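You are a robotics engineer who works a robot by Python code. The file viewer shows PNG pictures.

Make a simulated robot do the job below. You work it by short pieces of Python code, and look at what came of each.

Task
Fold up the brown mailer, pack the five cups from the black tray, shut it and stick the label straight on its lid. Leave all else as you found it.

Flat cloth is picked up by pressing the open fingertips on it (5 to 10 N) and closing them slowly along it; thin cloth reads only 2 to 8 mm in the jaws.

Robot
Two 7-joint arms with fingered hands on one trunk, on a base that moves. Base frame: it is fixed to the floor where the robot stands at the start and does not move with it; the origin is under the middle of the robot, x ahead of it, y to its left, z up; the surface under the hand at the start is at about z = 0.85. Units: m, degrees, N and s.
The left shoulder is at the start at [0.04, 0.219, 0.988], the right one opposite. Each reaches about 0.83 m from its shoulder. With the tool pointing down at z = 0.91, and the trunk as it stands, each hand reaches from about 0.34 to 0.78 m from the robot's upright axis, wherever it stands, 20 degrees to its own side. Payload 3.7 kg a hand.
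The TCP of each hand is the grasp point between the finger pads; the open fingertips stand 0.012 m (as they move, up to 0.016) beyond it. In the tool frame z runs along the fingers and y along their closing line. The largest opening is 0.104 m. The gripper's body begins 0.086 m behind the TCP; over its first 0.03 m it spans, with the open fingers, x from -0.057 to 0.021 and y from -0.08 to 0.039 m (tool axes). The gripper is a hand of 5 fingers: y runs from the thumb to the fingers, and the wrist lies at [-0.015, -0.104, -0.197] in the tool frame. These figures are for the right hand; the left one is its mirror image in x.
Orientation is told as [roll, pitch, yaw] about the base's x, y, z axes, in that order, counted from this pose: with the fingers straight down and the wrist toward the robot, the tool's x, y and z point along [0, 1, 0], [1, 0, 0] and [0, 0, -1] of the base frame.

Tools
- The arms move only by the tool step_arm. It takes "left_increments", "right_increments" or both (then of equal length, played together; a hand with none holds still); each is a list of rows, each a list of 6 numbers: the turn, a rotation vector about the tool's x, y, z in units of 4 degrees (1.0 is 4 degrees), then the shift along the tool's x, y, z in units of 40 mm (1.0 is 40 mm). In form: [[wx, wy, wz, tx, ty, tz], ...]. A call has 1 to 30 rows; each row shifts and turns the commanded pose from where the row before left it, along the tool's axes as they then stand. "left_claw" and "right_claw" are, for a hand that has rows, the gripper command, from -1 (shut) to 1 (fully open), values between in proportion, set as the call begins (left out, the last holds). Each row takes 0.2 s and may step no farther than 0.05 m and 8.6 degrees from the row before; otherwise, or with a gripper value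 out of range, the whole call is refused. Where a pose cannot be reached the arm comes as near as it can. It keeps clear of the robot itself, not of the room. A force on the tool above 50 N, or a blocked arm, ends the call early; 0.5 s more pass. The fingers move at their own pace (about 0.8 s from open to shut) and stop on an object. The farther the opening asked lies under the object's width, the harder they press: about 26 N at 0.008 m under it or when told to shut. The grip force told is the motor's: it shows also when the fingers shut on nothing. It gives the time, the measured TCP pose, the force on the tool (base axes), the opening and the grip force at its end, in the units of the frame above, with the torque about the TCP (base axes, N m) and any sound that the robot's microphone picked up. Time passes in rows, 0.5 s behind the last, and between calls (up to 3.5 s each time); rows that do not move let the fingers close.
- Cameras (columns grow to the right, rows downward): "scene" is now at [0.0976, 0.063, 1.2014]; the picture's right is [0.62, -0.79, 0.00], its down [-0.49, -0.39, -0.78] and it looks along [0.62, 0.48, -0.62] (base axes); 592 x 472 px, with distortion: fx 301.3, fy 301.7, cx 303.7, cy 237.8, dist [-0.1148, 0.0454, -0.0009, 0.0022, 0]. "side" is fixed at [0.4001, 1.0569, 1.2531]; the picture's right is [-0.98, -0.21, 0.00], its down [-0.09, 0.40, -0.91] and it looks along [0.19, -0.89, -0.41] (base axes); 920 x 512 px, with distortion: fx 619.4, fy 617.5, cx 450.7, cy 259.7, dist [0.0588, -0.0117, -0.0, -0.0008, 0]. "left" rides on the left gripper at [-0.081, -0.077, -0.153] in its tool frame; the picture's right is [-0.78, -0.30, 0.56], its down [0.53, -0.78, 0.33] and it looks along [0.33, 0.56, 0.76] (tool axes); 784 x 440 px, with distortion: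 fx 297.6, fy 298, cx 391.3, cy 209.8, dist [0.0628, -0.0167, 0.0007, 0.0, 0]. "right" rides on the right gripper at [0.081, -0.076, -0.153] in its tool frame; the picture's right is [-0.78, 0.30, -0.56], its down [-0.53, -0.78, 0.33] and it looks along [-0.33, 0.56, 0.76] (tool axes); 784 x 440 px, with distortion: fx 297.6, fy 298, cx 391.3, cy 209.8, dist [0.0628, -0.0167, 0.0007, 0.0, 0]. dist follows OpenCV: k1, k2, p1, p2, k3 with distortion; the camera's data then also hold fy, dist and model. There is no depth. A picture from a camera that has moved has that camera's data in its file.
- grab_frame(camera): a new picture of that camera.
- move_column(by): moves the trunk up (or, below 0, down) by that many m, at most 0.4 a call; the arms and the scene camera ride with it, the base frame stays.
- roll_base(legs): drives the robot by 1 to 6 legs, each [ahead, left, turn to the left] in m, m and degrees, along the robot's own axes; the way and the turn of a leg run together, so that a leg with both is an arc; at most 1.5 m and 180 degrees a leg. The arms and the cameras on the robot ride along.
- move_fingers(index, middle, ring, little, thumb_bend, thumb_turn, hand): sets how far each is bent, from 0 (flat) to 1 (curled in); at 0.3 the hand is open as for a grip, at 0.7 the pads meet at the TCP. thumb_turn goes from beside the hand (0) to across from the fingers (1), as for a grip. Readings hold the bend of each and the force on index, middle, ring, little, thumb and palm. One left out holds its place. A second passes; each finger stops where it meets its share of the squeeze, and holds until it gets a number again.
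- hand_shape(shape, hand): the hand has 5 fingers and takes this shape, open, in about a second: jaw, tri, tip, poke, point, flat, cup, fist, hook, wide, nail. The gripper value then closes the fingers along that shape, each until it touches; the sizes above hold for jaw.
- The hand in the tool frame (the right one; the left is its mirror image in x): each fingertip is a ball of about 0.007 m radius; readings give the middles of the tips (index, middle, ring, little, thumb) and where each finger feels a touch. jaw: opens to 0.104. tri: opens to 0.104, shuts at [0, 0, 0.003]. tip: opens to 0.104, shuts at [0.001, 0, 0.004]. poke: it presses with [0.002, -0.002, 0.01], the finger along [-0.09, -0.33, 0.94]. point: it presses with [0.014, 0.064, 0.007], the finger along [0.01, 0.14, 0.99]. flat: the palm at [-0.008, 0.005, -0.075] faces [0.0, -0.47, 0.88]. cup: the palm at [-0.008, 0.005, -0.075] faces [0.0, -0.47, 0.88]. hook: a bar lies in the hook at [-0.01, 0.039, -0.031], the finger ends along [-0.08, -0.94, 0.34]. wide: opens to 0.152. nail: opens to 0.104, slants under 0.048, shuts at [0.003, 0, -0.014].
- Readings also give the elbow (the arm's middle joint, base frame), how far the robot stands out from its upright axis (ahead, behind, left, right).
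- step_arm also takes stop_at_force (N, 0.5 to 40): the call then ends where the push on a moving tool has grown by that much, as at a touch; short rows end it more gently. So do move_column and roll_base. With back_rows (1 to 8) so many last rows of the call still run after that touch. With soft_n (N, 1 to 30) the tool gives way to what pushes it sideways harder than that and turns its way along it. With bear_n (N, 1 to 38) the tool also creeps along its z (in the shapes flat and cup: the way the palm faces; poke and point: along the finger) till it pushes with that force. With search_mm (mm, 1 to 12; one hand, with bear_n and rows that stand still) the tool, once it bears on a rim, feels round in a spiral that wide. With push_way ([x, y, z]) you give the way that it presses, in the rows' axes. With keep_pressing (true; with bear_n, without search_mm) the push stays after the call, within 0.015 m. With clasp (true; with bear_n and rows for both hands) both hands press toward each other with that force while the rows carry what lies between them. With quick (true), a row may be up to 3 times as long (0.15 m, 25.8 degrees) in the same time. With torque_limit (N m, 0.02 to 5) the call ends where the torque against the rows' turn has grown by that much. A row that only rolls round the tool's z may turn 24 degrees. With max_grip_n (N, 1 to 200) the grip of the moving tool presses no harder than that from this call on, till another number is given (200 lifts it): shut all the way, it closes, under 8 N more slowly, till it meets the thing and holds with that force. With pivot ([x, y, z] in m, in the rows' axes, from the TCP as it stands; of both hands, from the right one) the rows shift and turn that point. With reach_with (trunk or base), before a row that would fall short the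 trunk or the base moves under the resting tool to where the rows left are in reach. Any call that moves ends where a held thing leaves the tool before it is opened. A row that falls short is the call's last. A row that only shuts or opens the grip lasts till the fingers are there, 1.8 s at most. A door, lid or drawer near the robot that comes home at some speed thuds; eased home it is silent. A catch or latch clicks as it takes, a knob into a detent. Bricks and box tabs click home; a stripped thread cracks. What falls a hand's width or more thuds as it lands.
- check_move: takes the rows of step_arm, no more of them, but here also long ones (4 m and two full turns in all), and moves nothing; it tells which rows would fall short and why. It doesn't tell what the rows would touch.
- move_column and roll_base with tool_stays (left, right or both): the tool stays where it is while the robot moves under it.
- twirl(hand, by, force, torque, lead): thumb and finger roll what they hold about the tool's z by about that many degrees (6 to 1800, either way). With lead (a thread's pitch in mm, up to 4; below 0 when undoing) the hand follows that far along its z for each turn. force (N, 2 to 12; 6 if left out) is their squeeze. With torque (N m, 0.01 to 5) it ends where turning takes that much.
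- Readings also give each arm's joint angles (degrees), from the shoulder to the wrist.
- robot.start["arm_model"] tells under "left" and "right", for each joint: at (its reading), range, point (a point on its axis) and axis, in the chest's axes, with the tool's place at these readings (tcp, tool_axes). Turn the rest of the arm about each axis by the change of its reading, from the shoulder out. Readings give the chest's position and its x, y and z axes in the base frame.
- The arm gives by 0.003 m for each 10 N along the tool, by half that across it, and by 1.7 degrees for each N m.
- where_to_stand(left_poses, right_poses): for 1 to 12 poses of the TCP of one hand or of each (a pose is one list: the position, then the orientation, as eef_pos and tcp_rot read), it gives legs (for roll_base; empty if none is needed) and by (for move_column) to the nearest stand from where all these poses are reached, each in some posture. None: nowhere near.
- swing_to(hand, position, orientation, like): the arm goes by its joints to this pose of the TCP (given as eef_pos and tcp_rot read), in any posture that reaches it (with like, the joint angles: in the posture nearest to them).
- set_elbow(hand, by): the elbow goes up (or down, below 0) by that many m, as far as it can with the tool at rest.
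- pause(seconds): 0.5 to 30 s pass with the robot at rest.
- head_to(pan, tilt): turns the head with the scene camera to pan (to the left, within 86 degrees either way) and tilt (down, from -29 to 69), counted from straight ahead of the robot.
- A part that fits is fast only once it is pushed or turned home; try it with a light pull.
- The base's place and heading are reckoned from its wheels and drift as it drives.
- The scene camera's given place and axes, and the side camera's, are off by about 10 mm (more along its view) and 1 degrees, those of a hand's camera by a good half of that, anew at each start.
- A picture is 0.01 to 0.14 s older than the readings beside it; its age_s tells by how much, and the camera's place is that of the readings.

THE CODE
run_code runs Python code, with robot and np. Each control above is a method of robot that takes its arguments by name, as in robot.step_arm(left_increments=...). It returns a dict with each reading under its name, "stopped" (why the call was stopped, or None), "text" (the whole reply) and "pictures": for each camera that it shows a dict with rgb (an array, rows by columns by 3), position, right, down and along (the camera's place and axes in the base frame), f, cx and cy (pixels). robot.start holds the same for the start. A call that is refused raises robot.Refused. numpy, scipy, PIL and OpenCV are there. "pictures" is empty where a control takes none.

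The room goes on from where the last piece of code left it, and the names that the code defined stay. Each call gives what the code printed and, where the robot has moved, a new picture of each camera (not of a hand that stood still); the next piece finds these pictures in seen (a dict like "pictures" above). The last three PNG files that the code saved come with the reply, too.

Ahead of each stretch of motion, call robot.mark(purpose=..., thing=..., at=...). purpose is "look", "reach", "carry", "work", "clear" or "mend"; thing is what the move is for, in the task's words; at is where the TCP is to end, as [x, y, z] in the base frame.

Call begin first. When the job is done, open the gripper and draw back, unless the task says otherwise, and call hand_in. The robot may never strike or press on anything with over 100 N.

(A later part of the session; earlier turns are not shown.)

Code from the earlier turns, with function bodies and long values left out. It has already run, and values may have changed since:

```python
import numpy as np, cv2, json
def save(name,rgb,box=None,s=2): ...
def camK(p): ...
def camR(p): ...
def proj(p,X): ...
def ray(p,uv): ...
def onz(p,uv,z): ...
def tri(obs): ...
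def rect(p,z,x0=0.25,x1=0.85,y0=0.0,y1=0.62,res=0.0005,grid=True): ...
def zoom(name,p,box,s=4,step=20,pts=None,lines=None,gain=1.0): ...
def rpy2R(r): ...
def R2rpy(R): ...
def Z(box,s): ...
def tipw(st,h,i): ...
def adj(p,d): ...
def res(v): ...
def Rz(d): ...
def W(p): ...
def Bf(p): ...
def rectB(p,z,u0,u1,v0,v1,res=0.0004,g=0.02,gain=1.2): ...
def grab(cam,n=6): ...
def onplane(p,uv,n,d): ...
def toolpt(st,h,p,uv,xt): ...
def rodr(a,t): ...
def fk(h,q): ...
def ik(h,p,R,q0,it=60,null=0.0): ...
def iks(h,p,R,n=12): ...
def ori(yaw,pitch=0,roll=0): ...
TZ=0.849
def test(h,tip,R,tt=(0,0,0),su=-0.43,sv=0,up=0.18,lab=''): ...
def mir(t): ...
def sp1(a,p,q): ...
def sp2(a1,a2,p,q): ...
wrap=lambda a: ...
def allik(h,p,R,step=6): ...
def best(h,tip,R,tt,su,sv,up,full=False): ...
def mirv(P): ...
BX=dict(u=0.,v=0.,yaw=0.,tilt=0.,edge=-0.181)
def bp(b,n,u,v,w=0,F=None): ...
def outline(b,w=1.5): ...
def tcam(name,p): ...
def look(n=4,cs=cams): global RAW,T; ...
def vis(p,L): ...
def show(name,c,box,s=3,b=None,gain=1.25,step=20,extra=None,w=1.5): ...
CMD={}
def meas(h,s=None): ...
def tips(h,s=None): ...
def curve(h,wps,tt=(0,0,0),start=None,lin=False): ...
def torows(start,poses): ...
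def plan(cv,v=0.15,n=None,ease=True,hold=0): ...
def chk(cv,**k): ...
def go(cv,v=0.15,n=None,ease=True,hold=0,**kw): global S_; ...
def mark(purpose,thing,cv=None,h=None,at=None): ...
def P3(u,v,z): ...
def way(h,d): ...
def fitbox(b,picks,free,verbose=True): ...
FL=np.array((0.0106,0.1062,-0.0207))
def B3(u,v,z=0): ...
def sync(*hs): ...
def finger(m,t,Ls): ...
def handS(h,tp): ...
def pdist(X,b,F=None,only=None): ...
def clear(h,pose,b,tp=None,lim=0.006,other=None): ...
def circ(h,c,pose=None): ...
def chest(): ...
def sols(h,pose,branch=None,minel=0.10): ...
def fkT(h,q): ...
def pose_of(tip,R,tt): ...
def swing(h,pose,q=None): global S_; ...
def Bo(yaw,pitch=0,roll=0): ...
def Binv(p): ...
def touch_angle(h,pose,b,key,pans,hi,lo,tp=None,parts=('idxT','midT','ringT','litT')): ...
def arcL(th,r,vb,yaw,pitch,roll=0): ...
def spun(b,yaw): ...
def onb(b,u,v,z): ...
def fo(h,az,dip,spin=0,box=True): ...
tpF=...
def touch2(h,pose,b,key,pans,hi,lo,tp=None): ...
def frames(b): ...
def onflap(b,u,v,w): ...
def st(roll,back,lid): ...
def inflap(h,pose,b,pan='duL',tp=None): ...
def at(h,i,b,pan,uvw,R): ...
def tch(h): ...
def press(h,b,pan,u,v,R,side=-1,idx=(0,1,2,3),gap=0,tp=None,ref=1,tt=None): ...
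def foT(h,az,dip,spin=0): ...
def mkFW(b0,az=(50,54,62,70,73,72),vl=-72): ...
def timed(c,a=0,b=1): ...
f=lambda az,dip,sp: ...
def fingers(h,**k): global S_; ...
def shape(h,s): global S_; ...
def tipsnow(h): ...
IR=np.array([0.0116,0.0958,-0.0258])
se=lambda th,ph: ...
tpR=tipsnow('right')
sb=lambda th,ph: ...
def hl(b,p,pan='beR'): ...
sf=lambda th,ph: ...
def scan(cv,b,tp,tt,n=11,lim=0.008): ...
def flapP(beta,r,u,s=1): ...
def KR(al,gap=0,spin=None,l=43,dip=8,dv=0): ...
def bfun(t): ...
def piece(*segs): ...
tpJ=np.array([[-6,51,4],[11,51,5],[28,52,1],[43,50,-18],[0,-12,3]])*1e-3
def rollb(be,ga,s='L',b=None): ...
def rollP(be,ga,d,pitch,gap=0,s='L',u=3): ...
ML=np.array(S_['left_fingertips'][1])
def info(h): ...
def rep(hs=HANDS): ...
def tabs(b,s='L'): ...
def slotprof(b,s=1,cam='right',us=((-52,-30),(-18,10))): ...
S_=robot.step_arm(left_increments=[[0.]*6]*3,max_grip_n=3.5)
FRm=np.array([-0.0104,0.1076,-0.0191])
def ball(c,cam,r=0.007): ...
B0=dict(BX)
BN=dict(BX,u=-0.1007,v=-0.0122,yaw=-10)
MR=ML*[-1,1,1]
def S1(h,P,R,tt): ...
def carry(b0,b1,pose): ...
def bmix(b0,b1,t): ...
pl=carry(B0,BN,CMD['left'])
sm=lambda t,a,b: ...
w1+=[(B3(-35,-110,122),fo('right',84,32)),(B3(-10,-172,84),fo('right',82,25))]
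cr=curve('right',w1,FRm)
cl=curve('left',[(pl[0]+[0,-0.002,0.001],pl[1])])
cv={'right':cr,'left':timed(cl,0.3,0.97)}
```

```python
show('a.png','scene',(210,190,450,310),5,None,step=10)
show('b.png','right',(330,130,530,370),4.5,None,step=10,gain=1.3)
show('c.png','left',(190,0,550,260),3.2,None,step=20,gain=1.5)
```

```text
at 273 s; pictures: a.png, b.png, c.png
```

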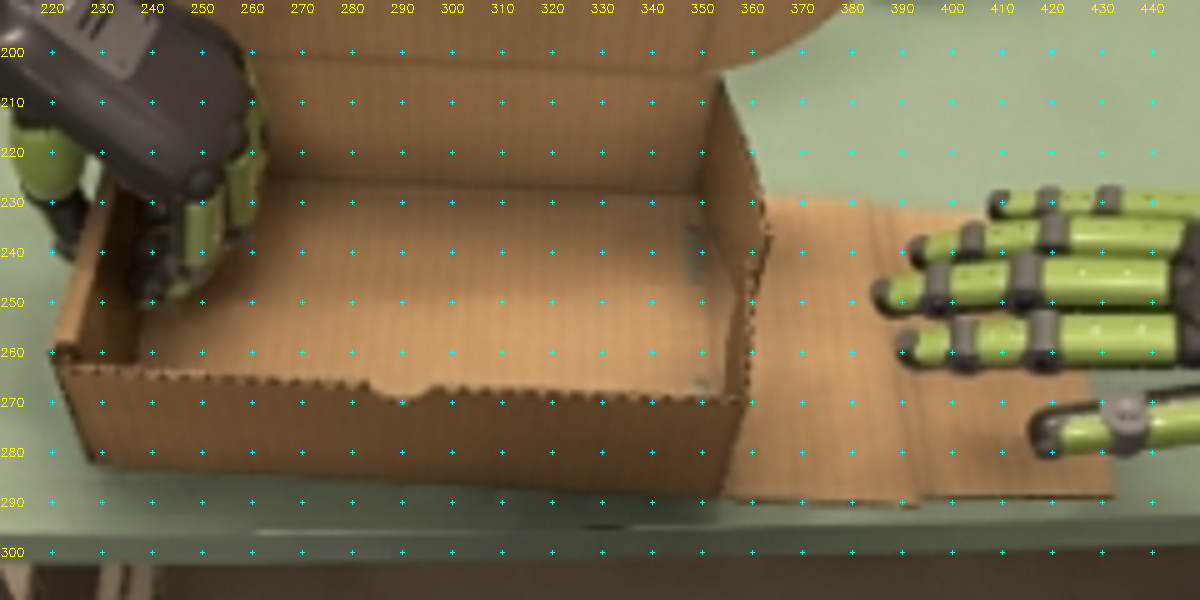

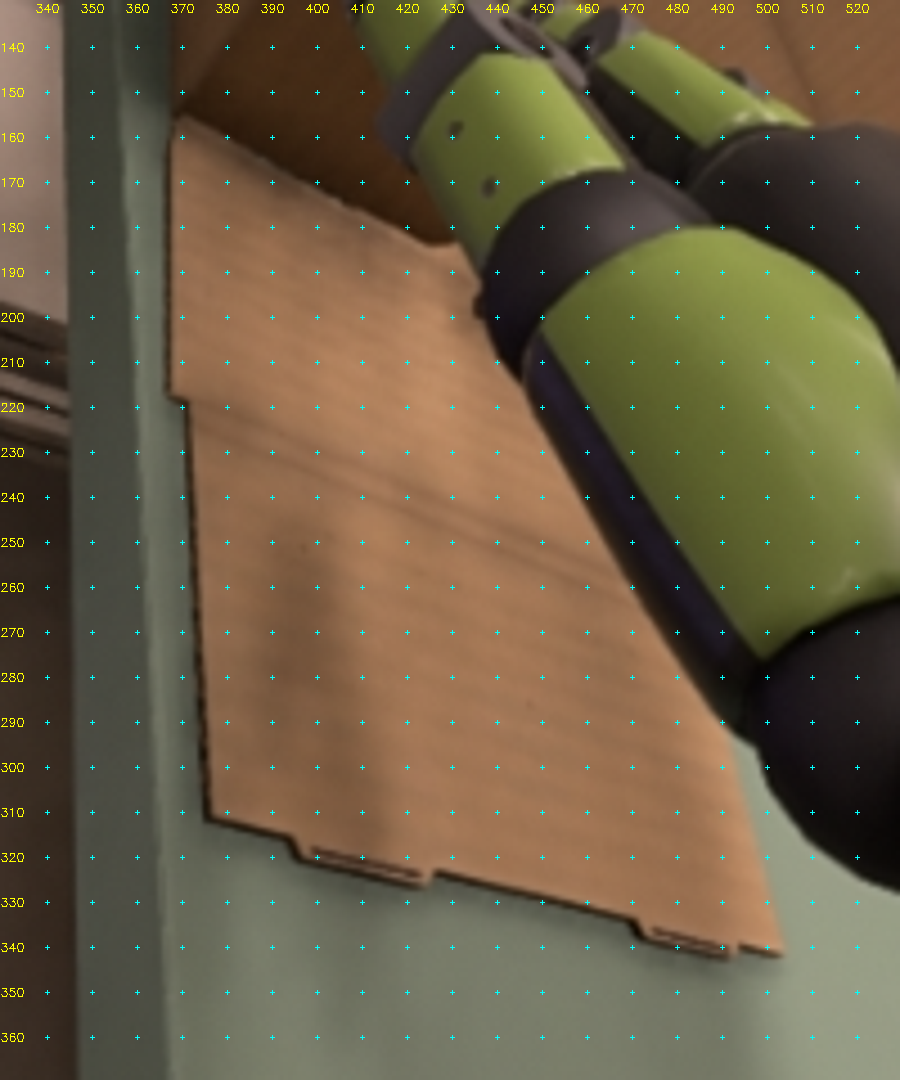

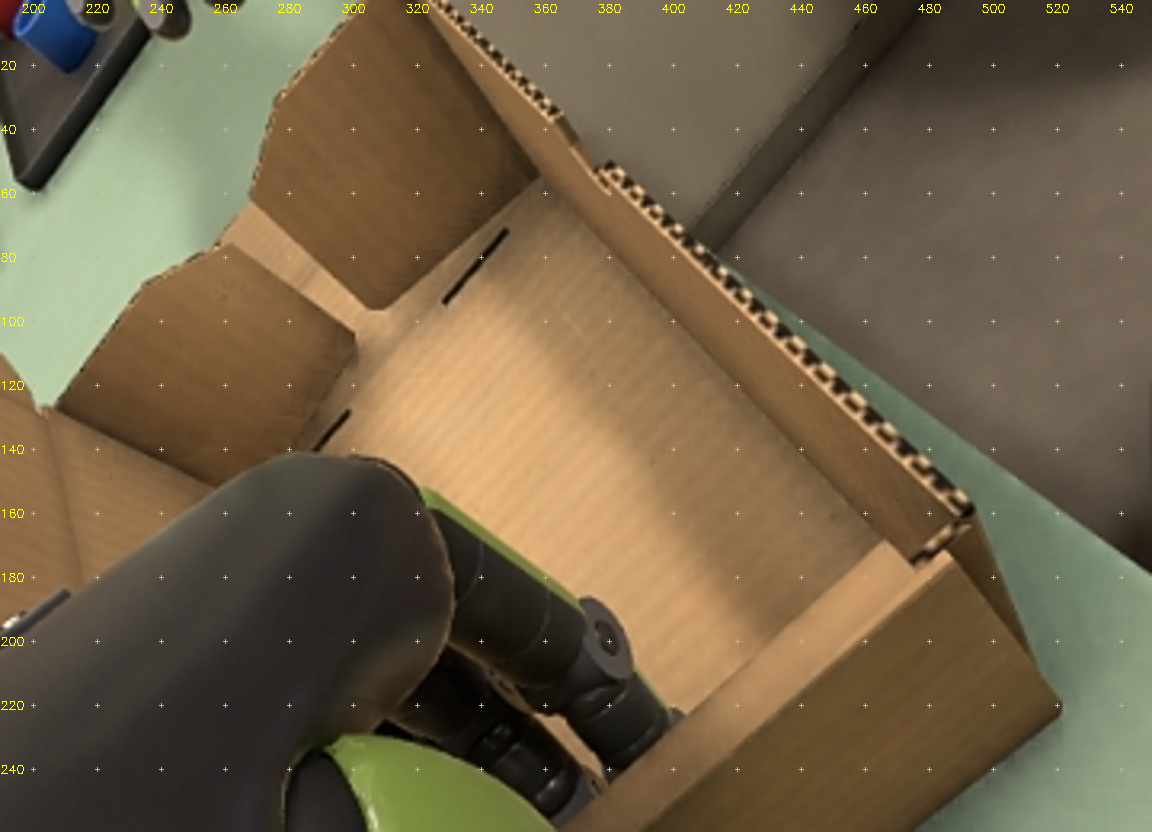

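```python
b=dict(BN,yaw=-2,roll=0,rv=0.122,outR=0,inR=1,u=-0.085)
picks=[('scene','base',-78.5,122,-1.5,(227.8,282.3)),('scene','outR',-78,-194.7,1.5,(393.2,290.3)),('scene','inR',-71.3,-272.6,1.5,(432,288.5)),
('scene','front',-150,-118,0,(358.5,269.7)),('scene','front',-150,118,0,(222,262.5)),('scene','back',151,-118,0,(353.3,204)),('scene','lid',302,-111,0,(360.5,142.5)),('scene','lid',302,111,0,(229.8,137.8)),
('scene','duR',272,-175,0,(395,158.5)),
('right','outR',-78,-194.7,1.5,(367.5,217.5)),('right','inR',-71.3,-272.6,1.5,(376.3,310.5)),('right','inR',71.3,-272.6,1.5,(503.5,341)),
('left','outL',-78,194.7,-1.5,(486,173)),('left','outL',-78,120.7,-1.5,(521,221)),('left','front',-150,118,0,(492,159)),
('left','feR',-132.4,-190.5,0,(268,62)),('left','feR',-82,-189,0,(307,96)),('left','beR',132.3,-191,0,(261,75.5)),('left','beR',82,-189,0,(301,106)),('left','feR',-145,-165.5,0,(276,30)),('left','beR',145.3,-166,0,(234,89)),
('left','base',-57,-114.6,1.5,(348,71.5)),('left','base',-25,-114.6,1.5,(328.5,94)),('left','base',25,-114.6,1.5,(298.5,128)),
('side','outL',78,120.7,-1.5,(526.5,361.5)),('side','outL',-78,120.7,-1.5,(669,369.5)),('side','front',-150,118,0,(682.5,312))]
fitbox(b,picks,['u','v','yaw','roll','front','back','lid','feR','beR','outR','duR'])
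print(np.round((bp(b,'inR',-71,-272)-[0,0,TZ])*1e3,1),np.round((bp(b,'inR',71,-272)-[0,0,TZ])*1e3,1),np.round((bp(b,'base',-77,-120)-[0,0,TZ])*1e3,1))
show('a.png','scene',(200,80,480,340),4,b,step=20)
show('c.png','left',(190,0,550,260),3.2,b,step=20,gain=1.5)
```

```text
{'u': -0.0851, 'v': -0.0132, 'yaw': -3.1464, 'roll': -0.2109, 'front': 84.4096, 'back': 89.8762, 'lid': 4.1906, 'feR': 83.8451, 'beR': 75.4257, 'outR': -0.6941, 'duR': 2.2081} [ 0.4  2.   0.5 -0.3  1.1 -0.5  1.   0.1 -0.2  1.9  0.  -0.1  0.6 -1.
 -1.6  0.4  0.4 -0.1 -1.2 -1.4 -0.8  0.3  0.2 -1.  -0.8  1.5  1.9 -0.7
 -0.4 -0.3 -0.6 -0.5  0.2  0.2 -0.3  0.2 -0.6  0.  -0.7  1.3  1.   0.5
  0.1 -0.8 -0.2  0.3  0.8  0.6  0.3 -0.8 -0.7  0.5  0.6 -0.4]
[-170.9 -280.8    2.1] [ -29.1 -288.6    2.1] [-168.6 -128.7    2.2]
at 273 s; pictures: a.png, c.png
```

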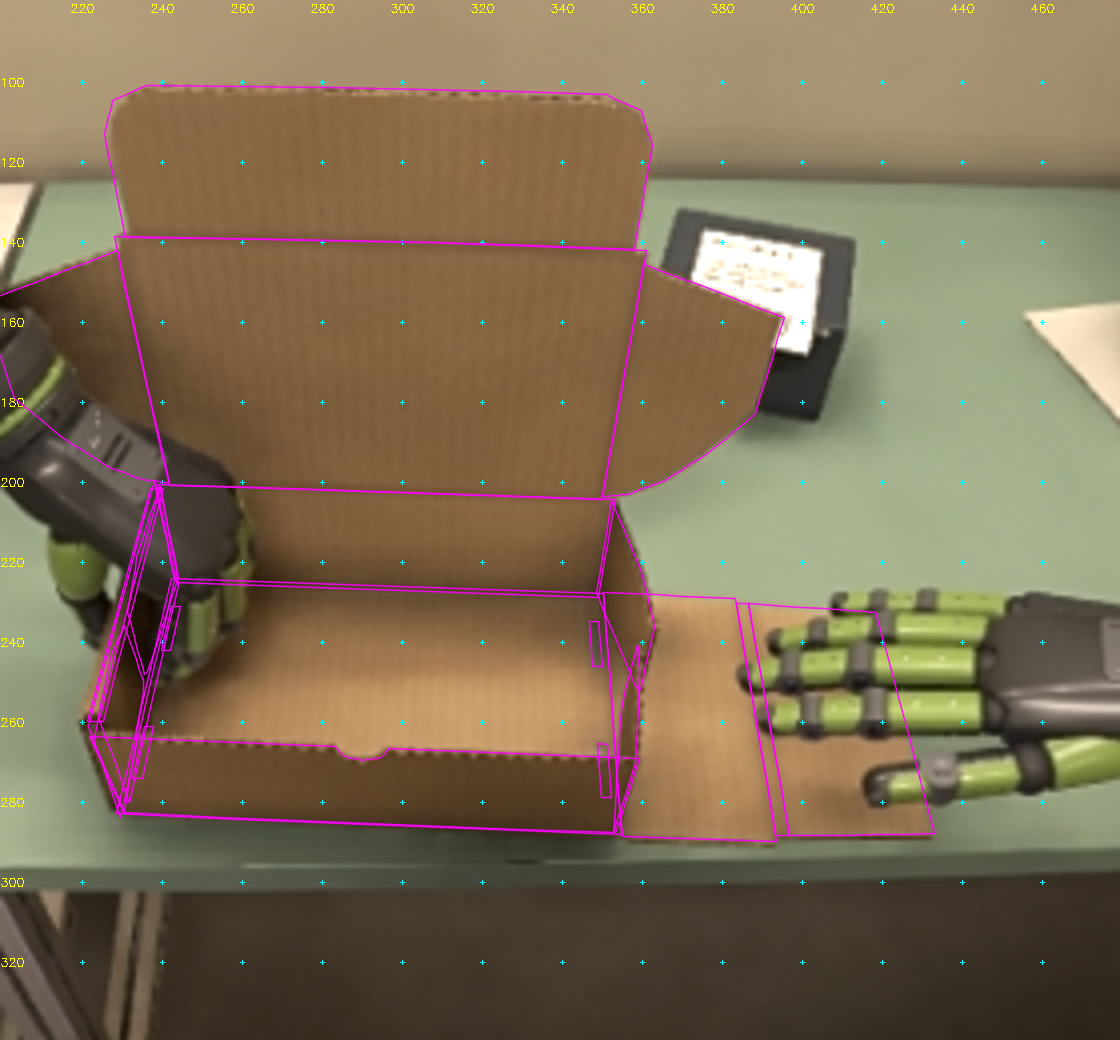

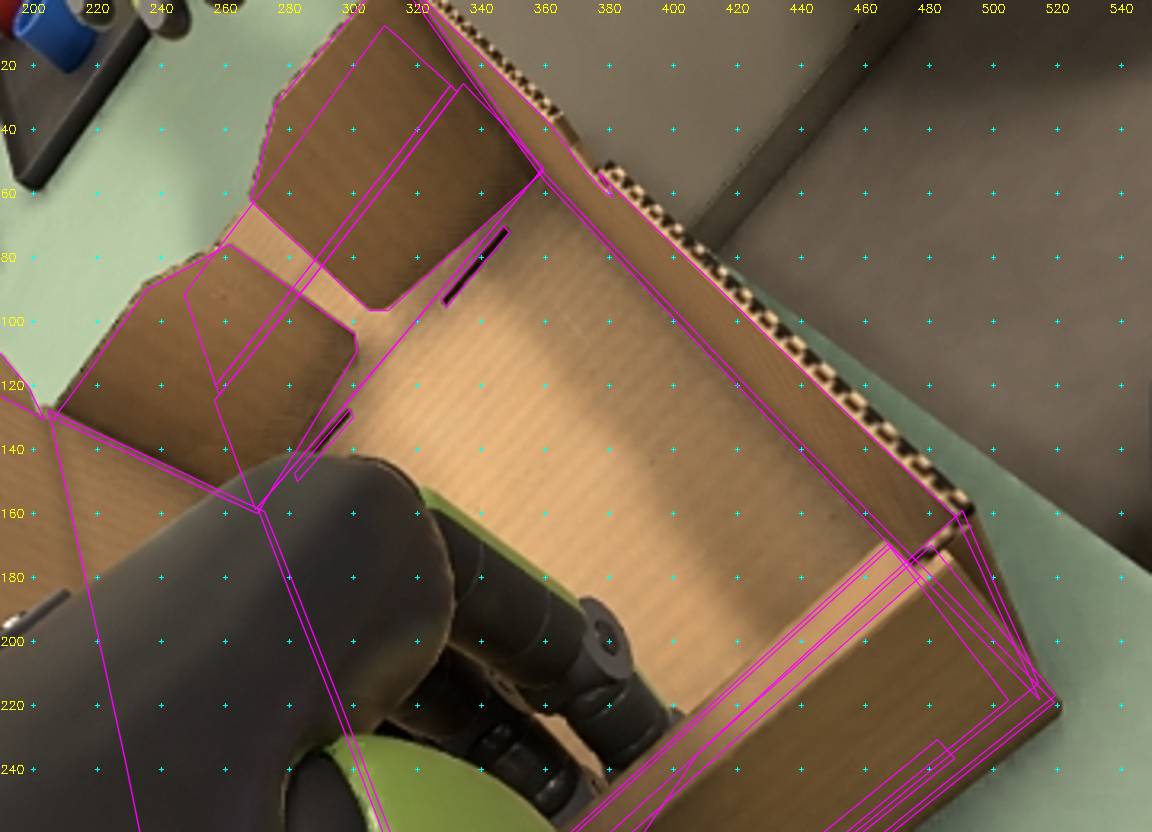

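```python
BX.update(b); BX.update(roll=0,outR=0,rv=-0.198); B0=dict(BX)
pv=B3(0,119); Rr=Rz(-7); c=Rr@(B3(0,0)-pv)+pv; BN=dict(B0,u=c[0],v=c[1],yaw=B0['yaw']-7); print(c)
p,R=CMD['left']; Rr=Rz(-8); pl=(Rr@(p-pv)+pv+[0,0,0.0015],Rr@R)
BX.update(BN); w=[(B3(-2,-168,42),fo('right',86,24))]; BX.update(B0)
cv={'right':curve('right',w,IR),'left':curve('left',[pl])}
for t in np.linspace(0,1,5):
    b=bmix(B0,BN,t); ps=cv['right'][0](t)
    print('%.1f'%t,clear('right',ps,b,tpR,0.015),round(sols('right',ps,False)[0][0]),clear('left',cv['left'][0](t),b,S_['left_fingertips'],0.008))
mark('reach','right ears of the mailer',cv,h='right')
fingers('right',middle=0.95,ring=0.95,little=0.95,thumb_bend=0.6)
mark('carry','brown mailer',cv,h='left')
go(cv,n=6,hold=1)
info('left'); info('right')
look(4)
show('a.png','scene',(200,80,480,340),4,BN,step=20)
show('c.png','left',(190,0,550,260),3.2,BN,step=20,gain=1.5)
```

```text
[-0.09951834 -0.01147536  0.849     ]
0.0 {} 32 {'idxT/feL': 3, 'midT/feL': 7, 'thb/feL': 6, 'thbT/feL': -1, 'midT/beL': 6, 'ringT/beL': 7, 'thb/beL': 5, 'thbT/beL': -1, 'flange/duL': 1, 'idxT/outL': 3, 'midT/outL': 3, 'ringT/outL': 6, 'thb/outL': 5, 'thbT/outL': -2, 'thb/topL': 6, 'idxT/inL': -3, 'midT/inL': -3, 'ringT/inL': -1, 'thbT/inL': 5}
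0.2 {} 35 {'idxT/feL': 3, 'midT/feL': 7, 'thb/feL': 6, 'thbT/feL': -1, 'midT/beL': 6, 'ringT/beL': 7, 'thb/beL': 5, 'thbT/beL': -1, 'flange/duL': 1, 'idxT/outL': 4, 'midT/outL': 4, 'ringT/outL': 6, 'thb/outL': 5, 'thbT/outL': -2, 'thb/topL': 6, 'idxT/inL': -3, 'midT/inL': -3, 'ringT/inL': -1, 'thbT/inL': 5}
0.5 {} 39 {'idxT/feL': 3, 'midT/feL': 7, 'thb/feL': 6, 'thbT/feL': -1, 'midT/beL': 6, 'ringT/beL': 7, 'thb/beL': 5, 'thbT/beL': -1, 'flange/duL': 1, 'idxT/outL': 4, 'midT/outL': 4, 'ringT/outL': 6, 'thb/outL': 5, 'thbT/outL': -2, 'thb/topL': 6, 'idxT/inL': -3, 'midT/inL': -3, 'ringT/inL': -1, 'thbT/inL': 5}
0.8 {} 42 {'idxT/feL': 3, 'midT/feL': 7, 'thb/feL': 6, 'thbT/feL': -1, 'midT/beL': 6, 'ringT/beL': 7, 'thb/beL': 5, 'thbT/beL': -1, 'flange/duL': 1, 'idxT/outL': 3, 'midT/outL': 4, 'ringT/outL': 6, 'thb/outL': 5, 'thbT/outL': -2, 'thb/topL': 6, 'idxT/inL': -3, 'midT/inL': -3, 'ringT/inL': -1, 'thbT/inL': 5}
1.0 {'mid/inR': 10, 'midT/inR': 10, 'ring/inR': 15, 'ringT/inR': 15, 'mid/table': 14, 'midT/table': 14} 46 {'idxT/feL': 3, 'midT/feL': 7, 'thb/feL': 7, 'thbT/feL': 0, 'midT/beL': 6, 'ringT/beL': 7, 'thb/beL': 5, 'thbT/beL': -1, 'flange/duL': 1, 'idxT/outL': 3, 'midT/outL': 3, 'ringT/outL': 6, 'thb/outL': 5, 'thbT/outL': -2, 'thb/topL': 6, 'idxT/inL': -4, 'midT/inL': -3, 'ringT/inL': -1, 'thbT/inL': 5}
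t 274.3 stopped: None {}
  right tcp [-179.8 -270.1   39.4] err [1.1 0.7 1.7] 0.5deg F [0.3 1.  0.1] ff [0.1, 0.0, 0.0, 0.1, 0.0, 0.0] open 0.0523 q [57, 80, -72, 111, 126, -44, -64] elb z 0.26
[[0.0128, 0.0959, -0.0239], [-0.0115, 0.0823, -0.001], [-0.0362, 0.0742, -0.0058], [-0.0599, 0.0608, -0.0224], [0.0505, 0.0477, -0.0495]] [0.0, 0.16, 0.19, 0.22, 0.78, 0.05]
t 276.2 stopped: None {}
  left tcp [-88.2  95.4  34.9] err [1.6 0.5 0.5] 0.4deg F [ 0.5  1.  -0.7] ff [4.1, 1.7, 0.0, 0.0, 6.2, 0.0] open 0.0101 q [71, 33, -70, 77, 105, -84, -71] elb z 0.22
  right tcp [-139.3 -257.     2.2] err [ 1.3  4.7 11.4] 2.0deg F [-4.8 -2.5 16. ] ff [0.0, 10.5, 5.3, 0.0, 0.1, 0.0] open 0.0865 q [56, 70, -74, 98, 131, -47, -76] elb z 0.24
[[-0.0066, -0.0005, -0.0014], [0.0107, -0.005, -0.0025], [0.0251, -0.0059, -0.0112], [0.0431, 0.0203, -0.012], [0.0009, -0.0226, 0.0044]] [0.73, 0.74, 0.76, 0.62, 0.7, 1.0] grip 6.3
[[-15.0, 111.0, 36.0], [3.0, 110.0, 38.0], [16.0, 106.0, 46.0], [25.0, 75.0, 46.0], [-1.0, 130.0, 32.0]] [[-0.0086, -0.0052, 0.0003], [0.0104, -0.0085, -0.0019], None, None, [0.0029, -0.0164, 0.0059]] {}
[[0.0128, 0.0959, -0.0239], [-0.0098, 0.0504, 0.0086], [-0.0301, 0.0344, 0.0032], [-0.053, 0.0192, -0.0104], [0.0801, 0.0338, -0.0667]] [0.0, 0.36, 0.48, 0.58, 0.84, 0.06] grip 7.4
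[[-38.0, -162.0, 54.0], [-22.0, -199.0, 10.0], [-5.0, -219.0, 10.0], [14.0, -242.0, 18.0], [-118.0, -220.0, 75.0]] [None, [-0.0082, 0.0515, 0.0155], [-0.0353, 0.035, 0.0099], None, None] {}
at 276 s; pictures: scene, right, left, side, a.png, c.png
```

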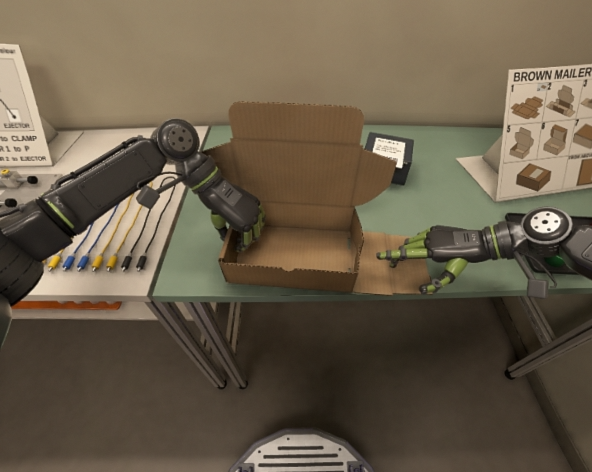

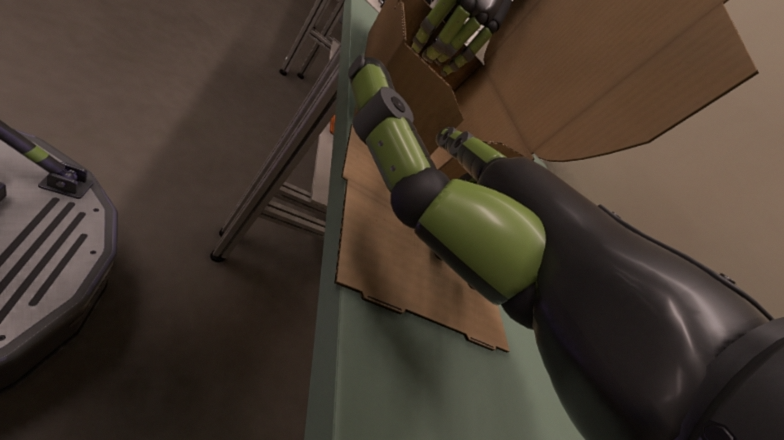

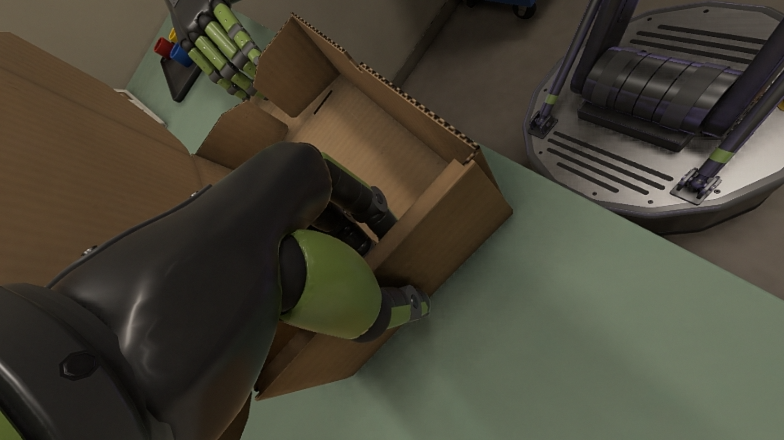

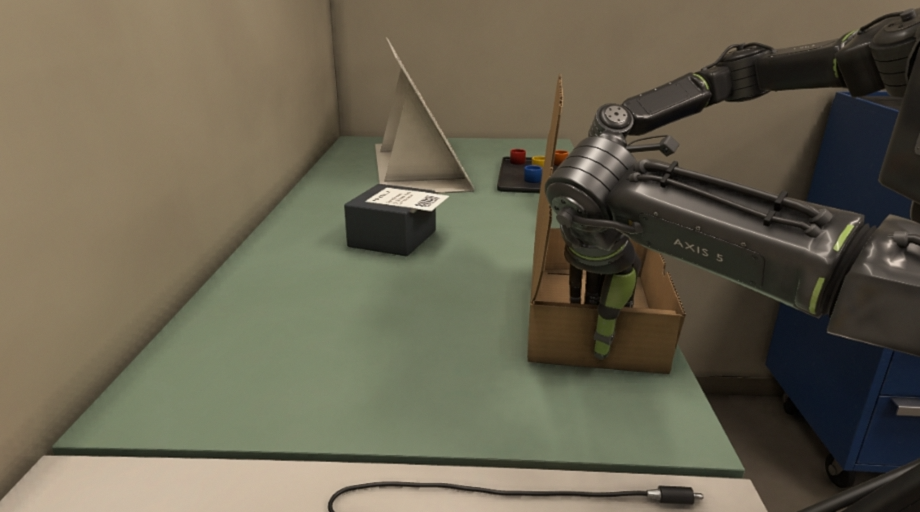

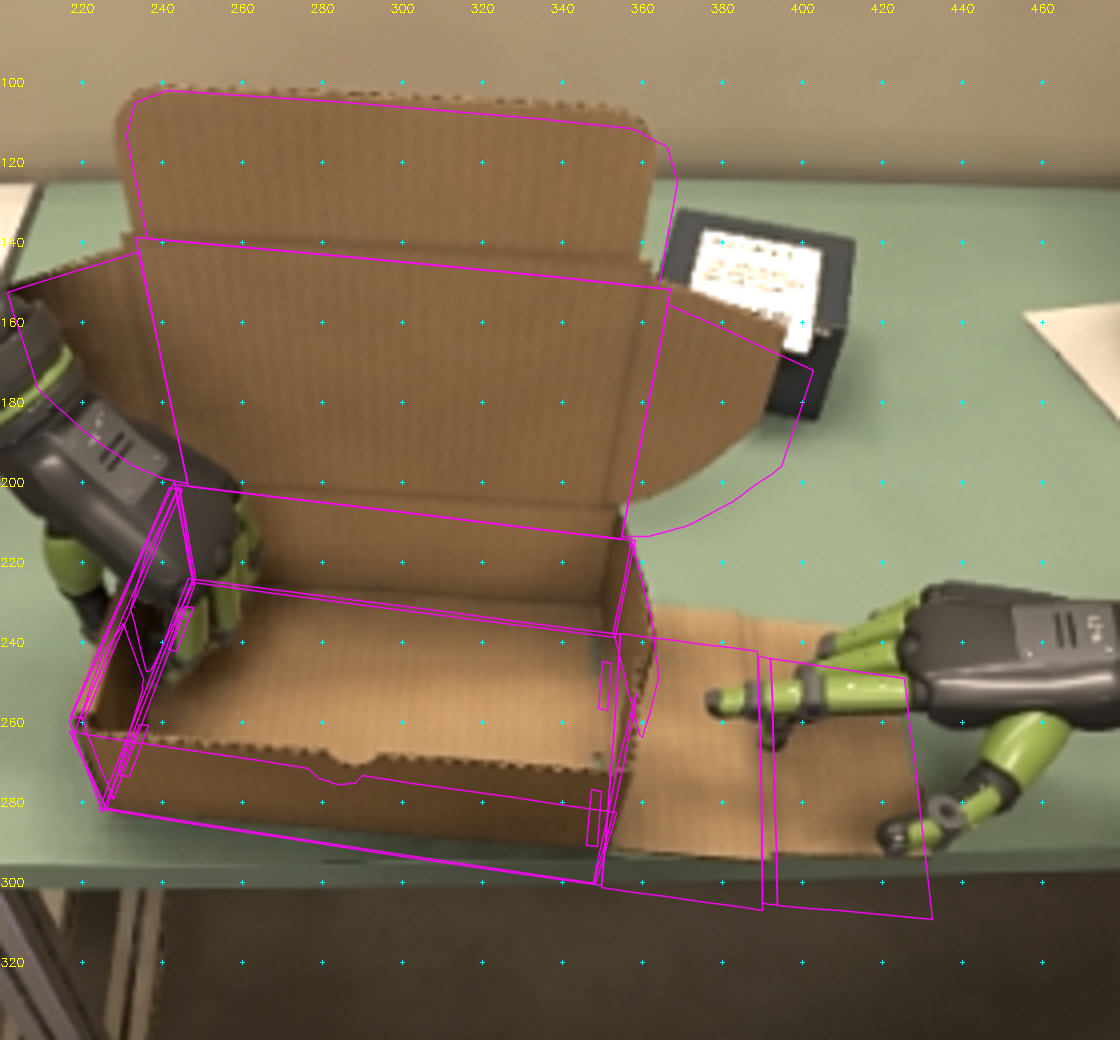

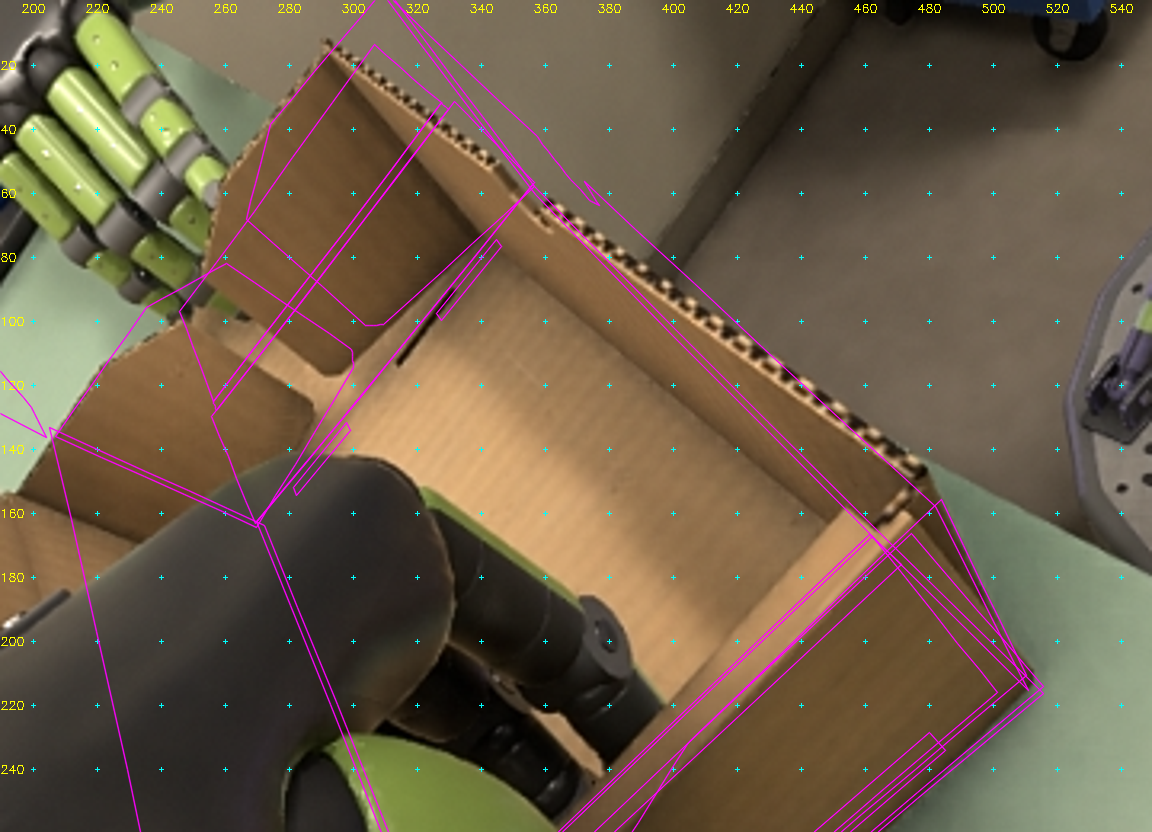

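```python
p,R=CMD['right']
cv={'right':curve('right',[(p+[-0.004,0,0.033],R)])}
mark('mend','right flap of the mailer',cv)
go(cv,n=3,hold=1)
info('right')
fingers('right',middle=0.95,ring=0.95,little=0.95)
info('left')
look(4)
show('a.png','scene',(200,80,480,340),4,BN,step=20)
show('c.png','left',(190,0,550,260),3.2,BN,step=20,gain=1.5)
```

```text
t 277.5 stopped: None {}
  left tcp [-87.2  95.9  33.9] err [ 2.6  0.9 -0.5] 0.3deg F [ 0.4 -0.2  0.1] ff [1.8, 2.3, 0.5, 0.0, 4.4, 0.1] open 0.0095 q [71, 33, -70, 78, 104, -84, -71] elb z 0.22
  right tcp [-143.1 -259.3   27.2] err [1.5 2.4 3.4] 0.3deg F [ 0.   0.1 -0.8] ff [0.0, 0.0, 0.1, 0.0, 0.0, 0.1] open 0.1022 q [59, 72, -73, 102, 128, -49, -69] elb z 0.25
[[0.0128, 0.0959, -0.0239], [-0.0107, 0.0495, 0.0086], [-0.0309, 0.0299, 0.0029], [-0.044, -0.0052, -0.0174], [0.0899, 0.0228, -0.0725]] [0.0, 0.37, 0.51, 0.75, 0.82, 0.05] grip 0.1
[[-40.0, -163.0, 77.0], [-24.0, -202.0, 33.0], [-8.0, -226.0, 33.0], [-3.0, -267.0, 42.0], [-132.0, -230.0, 103.0]] None {}
t 278.8 stopped: None {}
  right tcp [-143.4 -259.2   27.1] err [1.2 2.5 3.3] 0.3deg F [-0.2  0.4 -1.2] ff [0.0, 0.0, 0.0, 0.1, 0.0, 0.0] open 0.1156 q [59, 72, -73, 102, 128, -49, -69] elb z 0.25
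[[0.0128, 0.0959, -0.0239], [-0.0113, 0.0211, 0.0049], [-0.0276, 0.0023, -0.005], [-0.0388, -0.0162, -0.0283], [0.0973, 0.0122, -0.0759]] [0.0, 0.59, 0.72, 0.81, 0.35, 0.05]
[[-0.0066, -0.0013, -0.0003], [0.0111, -0.004, -0.0021], [0.0251, -0.0059, -0.0112], [0.0431, 0.0203, -0.012], [0.002, -0.0229, 0.0056]] [0.73, 0.74, 0.76, 0.62, 0.7, 1.0] grip 4.0
[[-14.0, 112.0, 34.0], [3.0, 109.0, 36.0], [17.0, 106.0, 46.0], [26.0, 75.0, 45.0], [1.0, 130.0, 30.0]] [[-0.0069, -0.0056, -0.0011], [0.0098, -0.0086, -0.002], None, None, [0.0033, -0.0171, 0.005]] {}
at 279 s; pictures: scene, right, side, a.png, c.png
```

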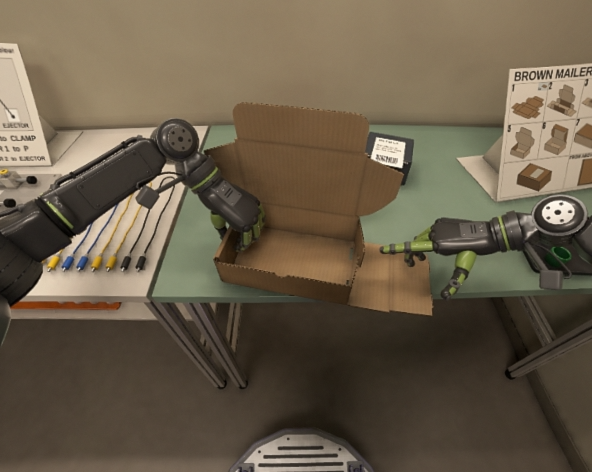

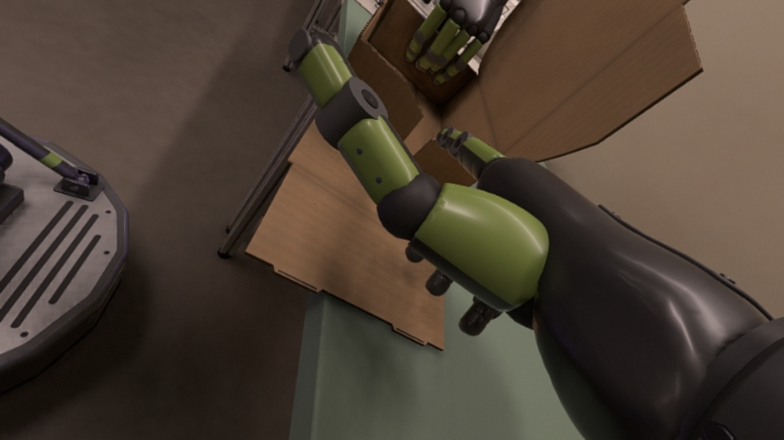

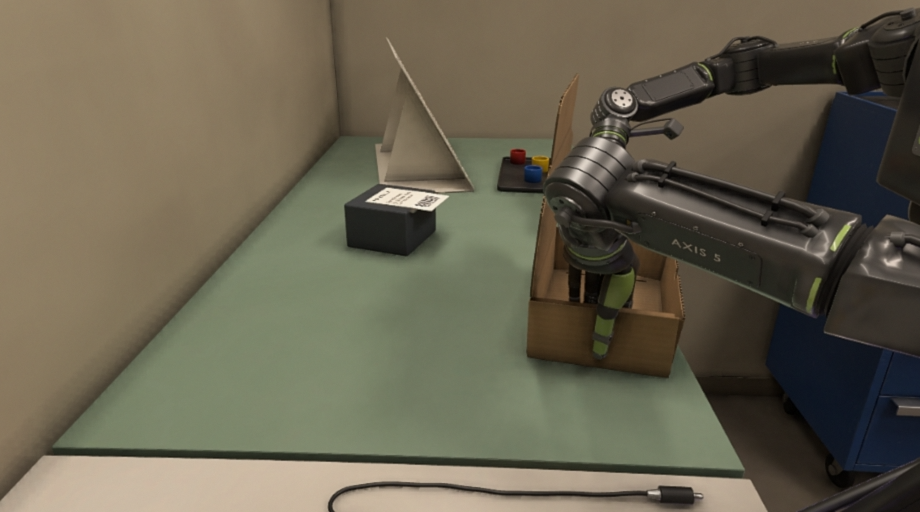

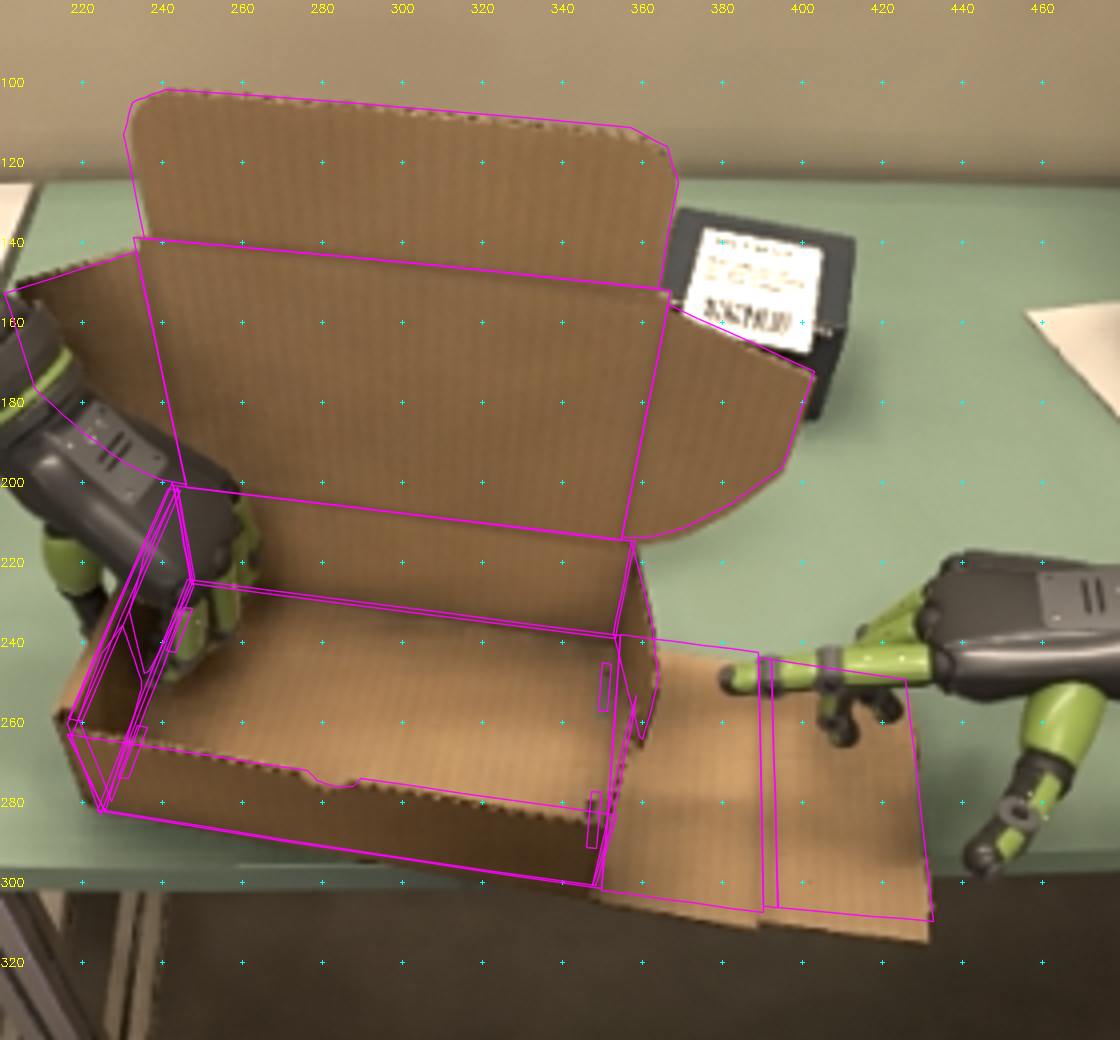

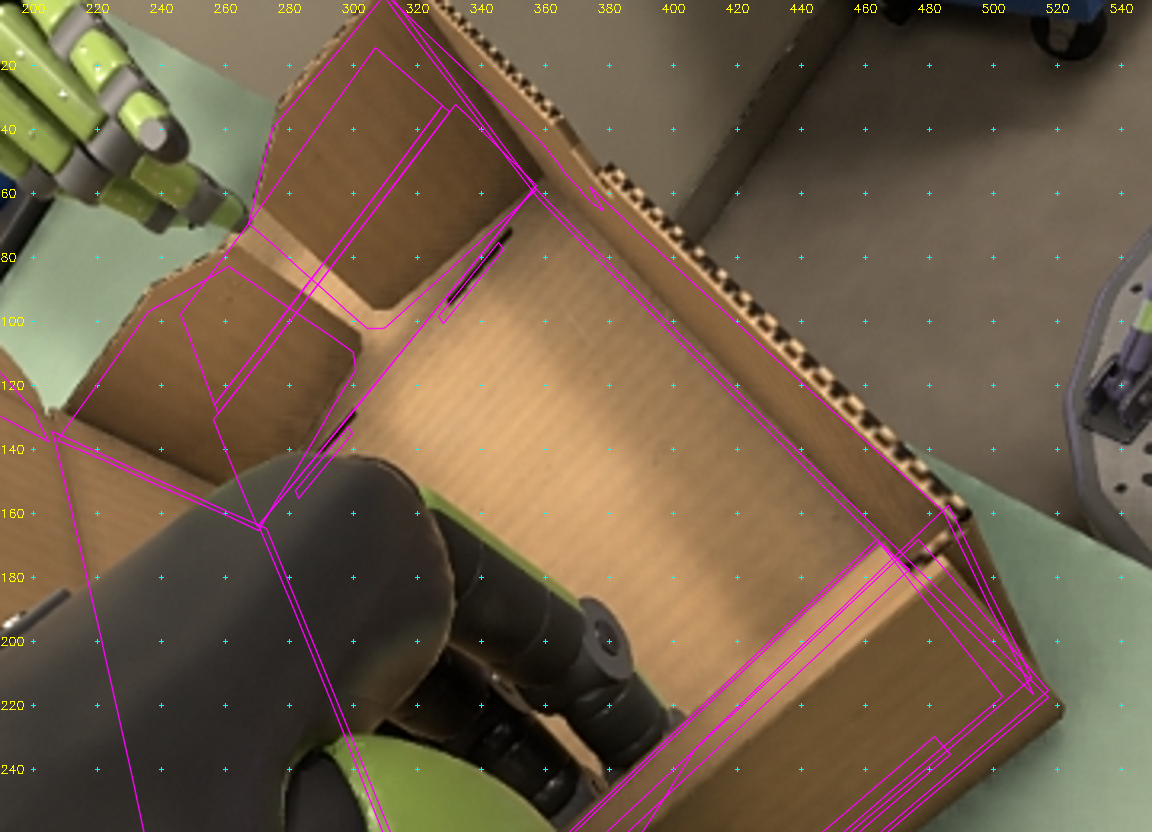

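```python
b=dict(BN,yaw=-11.5,outL=88)
picks=[('scene','base',-78.5,122,-1.5,(222.8,281.7)),('scene','outR',-78,-194.7,1.5,(389,311.3)),('scene','inR',-71.3,-272.6,1.5,(431.7,314.8)),('scene','inR',71.3,-272.6,1.5,(427,252)),
('scene','front',-150,-118,0,(351.5,285.5)),('scene','front',-150,118,0,(214.8,262)),('scene','back',151,-118,0,(358.3,215.5)),('scene','lid',302,-111,0,(366.8,152.5)),
('scene','duR',272,-175,0,(403.3,173.5)),
('right','outR',-78,-194.7,1.5,(288,162)),('right','inR',-71.3,-272.6,1.5,(245.5,250.5)),('right','inR',71.3,-272.6,1.5,(444,349)),
('left','outL',-78,194.7,-1.5,(486.5,174)),('left','outL',-78,120.7,-1.5,(521.5,222)),('left','front',-150,118,0,(491.5,160)),
('left','feR',-132.4,-190.5,0,(269,63)),('left','feR',-82,-189,0,(308,96)),('left','beR',132.3,-191,0,(262,76)),('left','beR',82,-189,0,(302.5,106.5)),('left','feR',-145,-165.5,0,(277,31)),('left','beR',145.3,-166,0,(235.5,89.5)),
('left','base',-57,-114.6,1.5,(349,71.5)),('left','base',-25,-114.6,1.5,(329.8,94)),('left','base',25,-114.6,1.5,(300,128.5)),
('side','outL',78,120.7,-1.5,(527.5,356)),('side','outL',-78,120.7,-1.5,(669.5,375))]
fitbox(b,picks,['u','v','yaw','front','back','lid','feR','beR','outL','duR'])
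BX.update(b); print(np.round((bp(b,'inR',-71,-272)-[0,0,TZ])*1e3,1),np.round((bp(b,'base',-77,-120)-[0,0,TZ])*1e3,1))
show('a.png','scene',(200,80,480,340),4,b,step=20)
show('c.png','right',(230,0,560,370),3,b,step=20,gain=1.5)
info('right')
print(np.round(Binv(bp(b,'feR',-105,-190.5)),1),np.round(Binv(bp(b,'beR',105,-191)),1))
```

```text
{'u': -0.1024, 'v': -0.0102, 'yaw': -11.4118, 'front': 84.6141, 'back': 89.5778, 'lid': 3.6751, 'feR': 79.9751, 'beR': 71.2925, 'outL': 90.2369, 'duR': 2.2526} [-0.7  1.9 -0.1 -0.2  0.3 -0.6 -0.4  0.8  0.3  1.1 -0.2  1.7  0.4  0.9
  0.9  0.   0.4  0.  -1.2  0.1 -0.6  4.3  2.7  1.3 -1.2  1.2  2.8 -0.8
  0.2  0.4  1.2 -1.4  1.3 -0.3 -0.3  0.9 -1.5  0.   1.1  1.9  1.7  1.6
  1.5  1.2  1.1  2.2  2.2  1.7 -0.1 -0.3  0.2  1.3]
[-225.8 -262.7    2.5] [-201.6 -112.5    1.3]
[[0.0128, 0.0959, -0.0239], [-0.0113, 0.0211, 0.0049], [-0.0276, 0.0023, -0.005], [-0.0388, -0.0162, -0.0283], [0.0973, 0.0122, -0.0759]] [0.0, 0.59, 0.72, 0.81, 0.35, 0.05] grip 0.1
[[0.0, -166.0, 77.0], [21.0, -231.0, 28.0], [37.0, -253.0, 32.0], [47.0, -278.0, 50.0], [-88.0, -257.0, 104.0]] None {}
[  -8.6 -130.6   35.9] [   8.4 -141.4   29.5]
at 279 s; pictures: a.png, c.png
```

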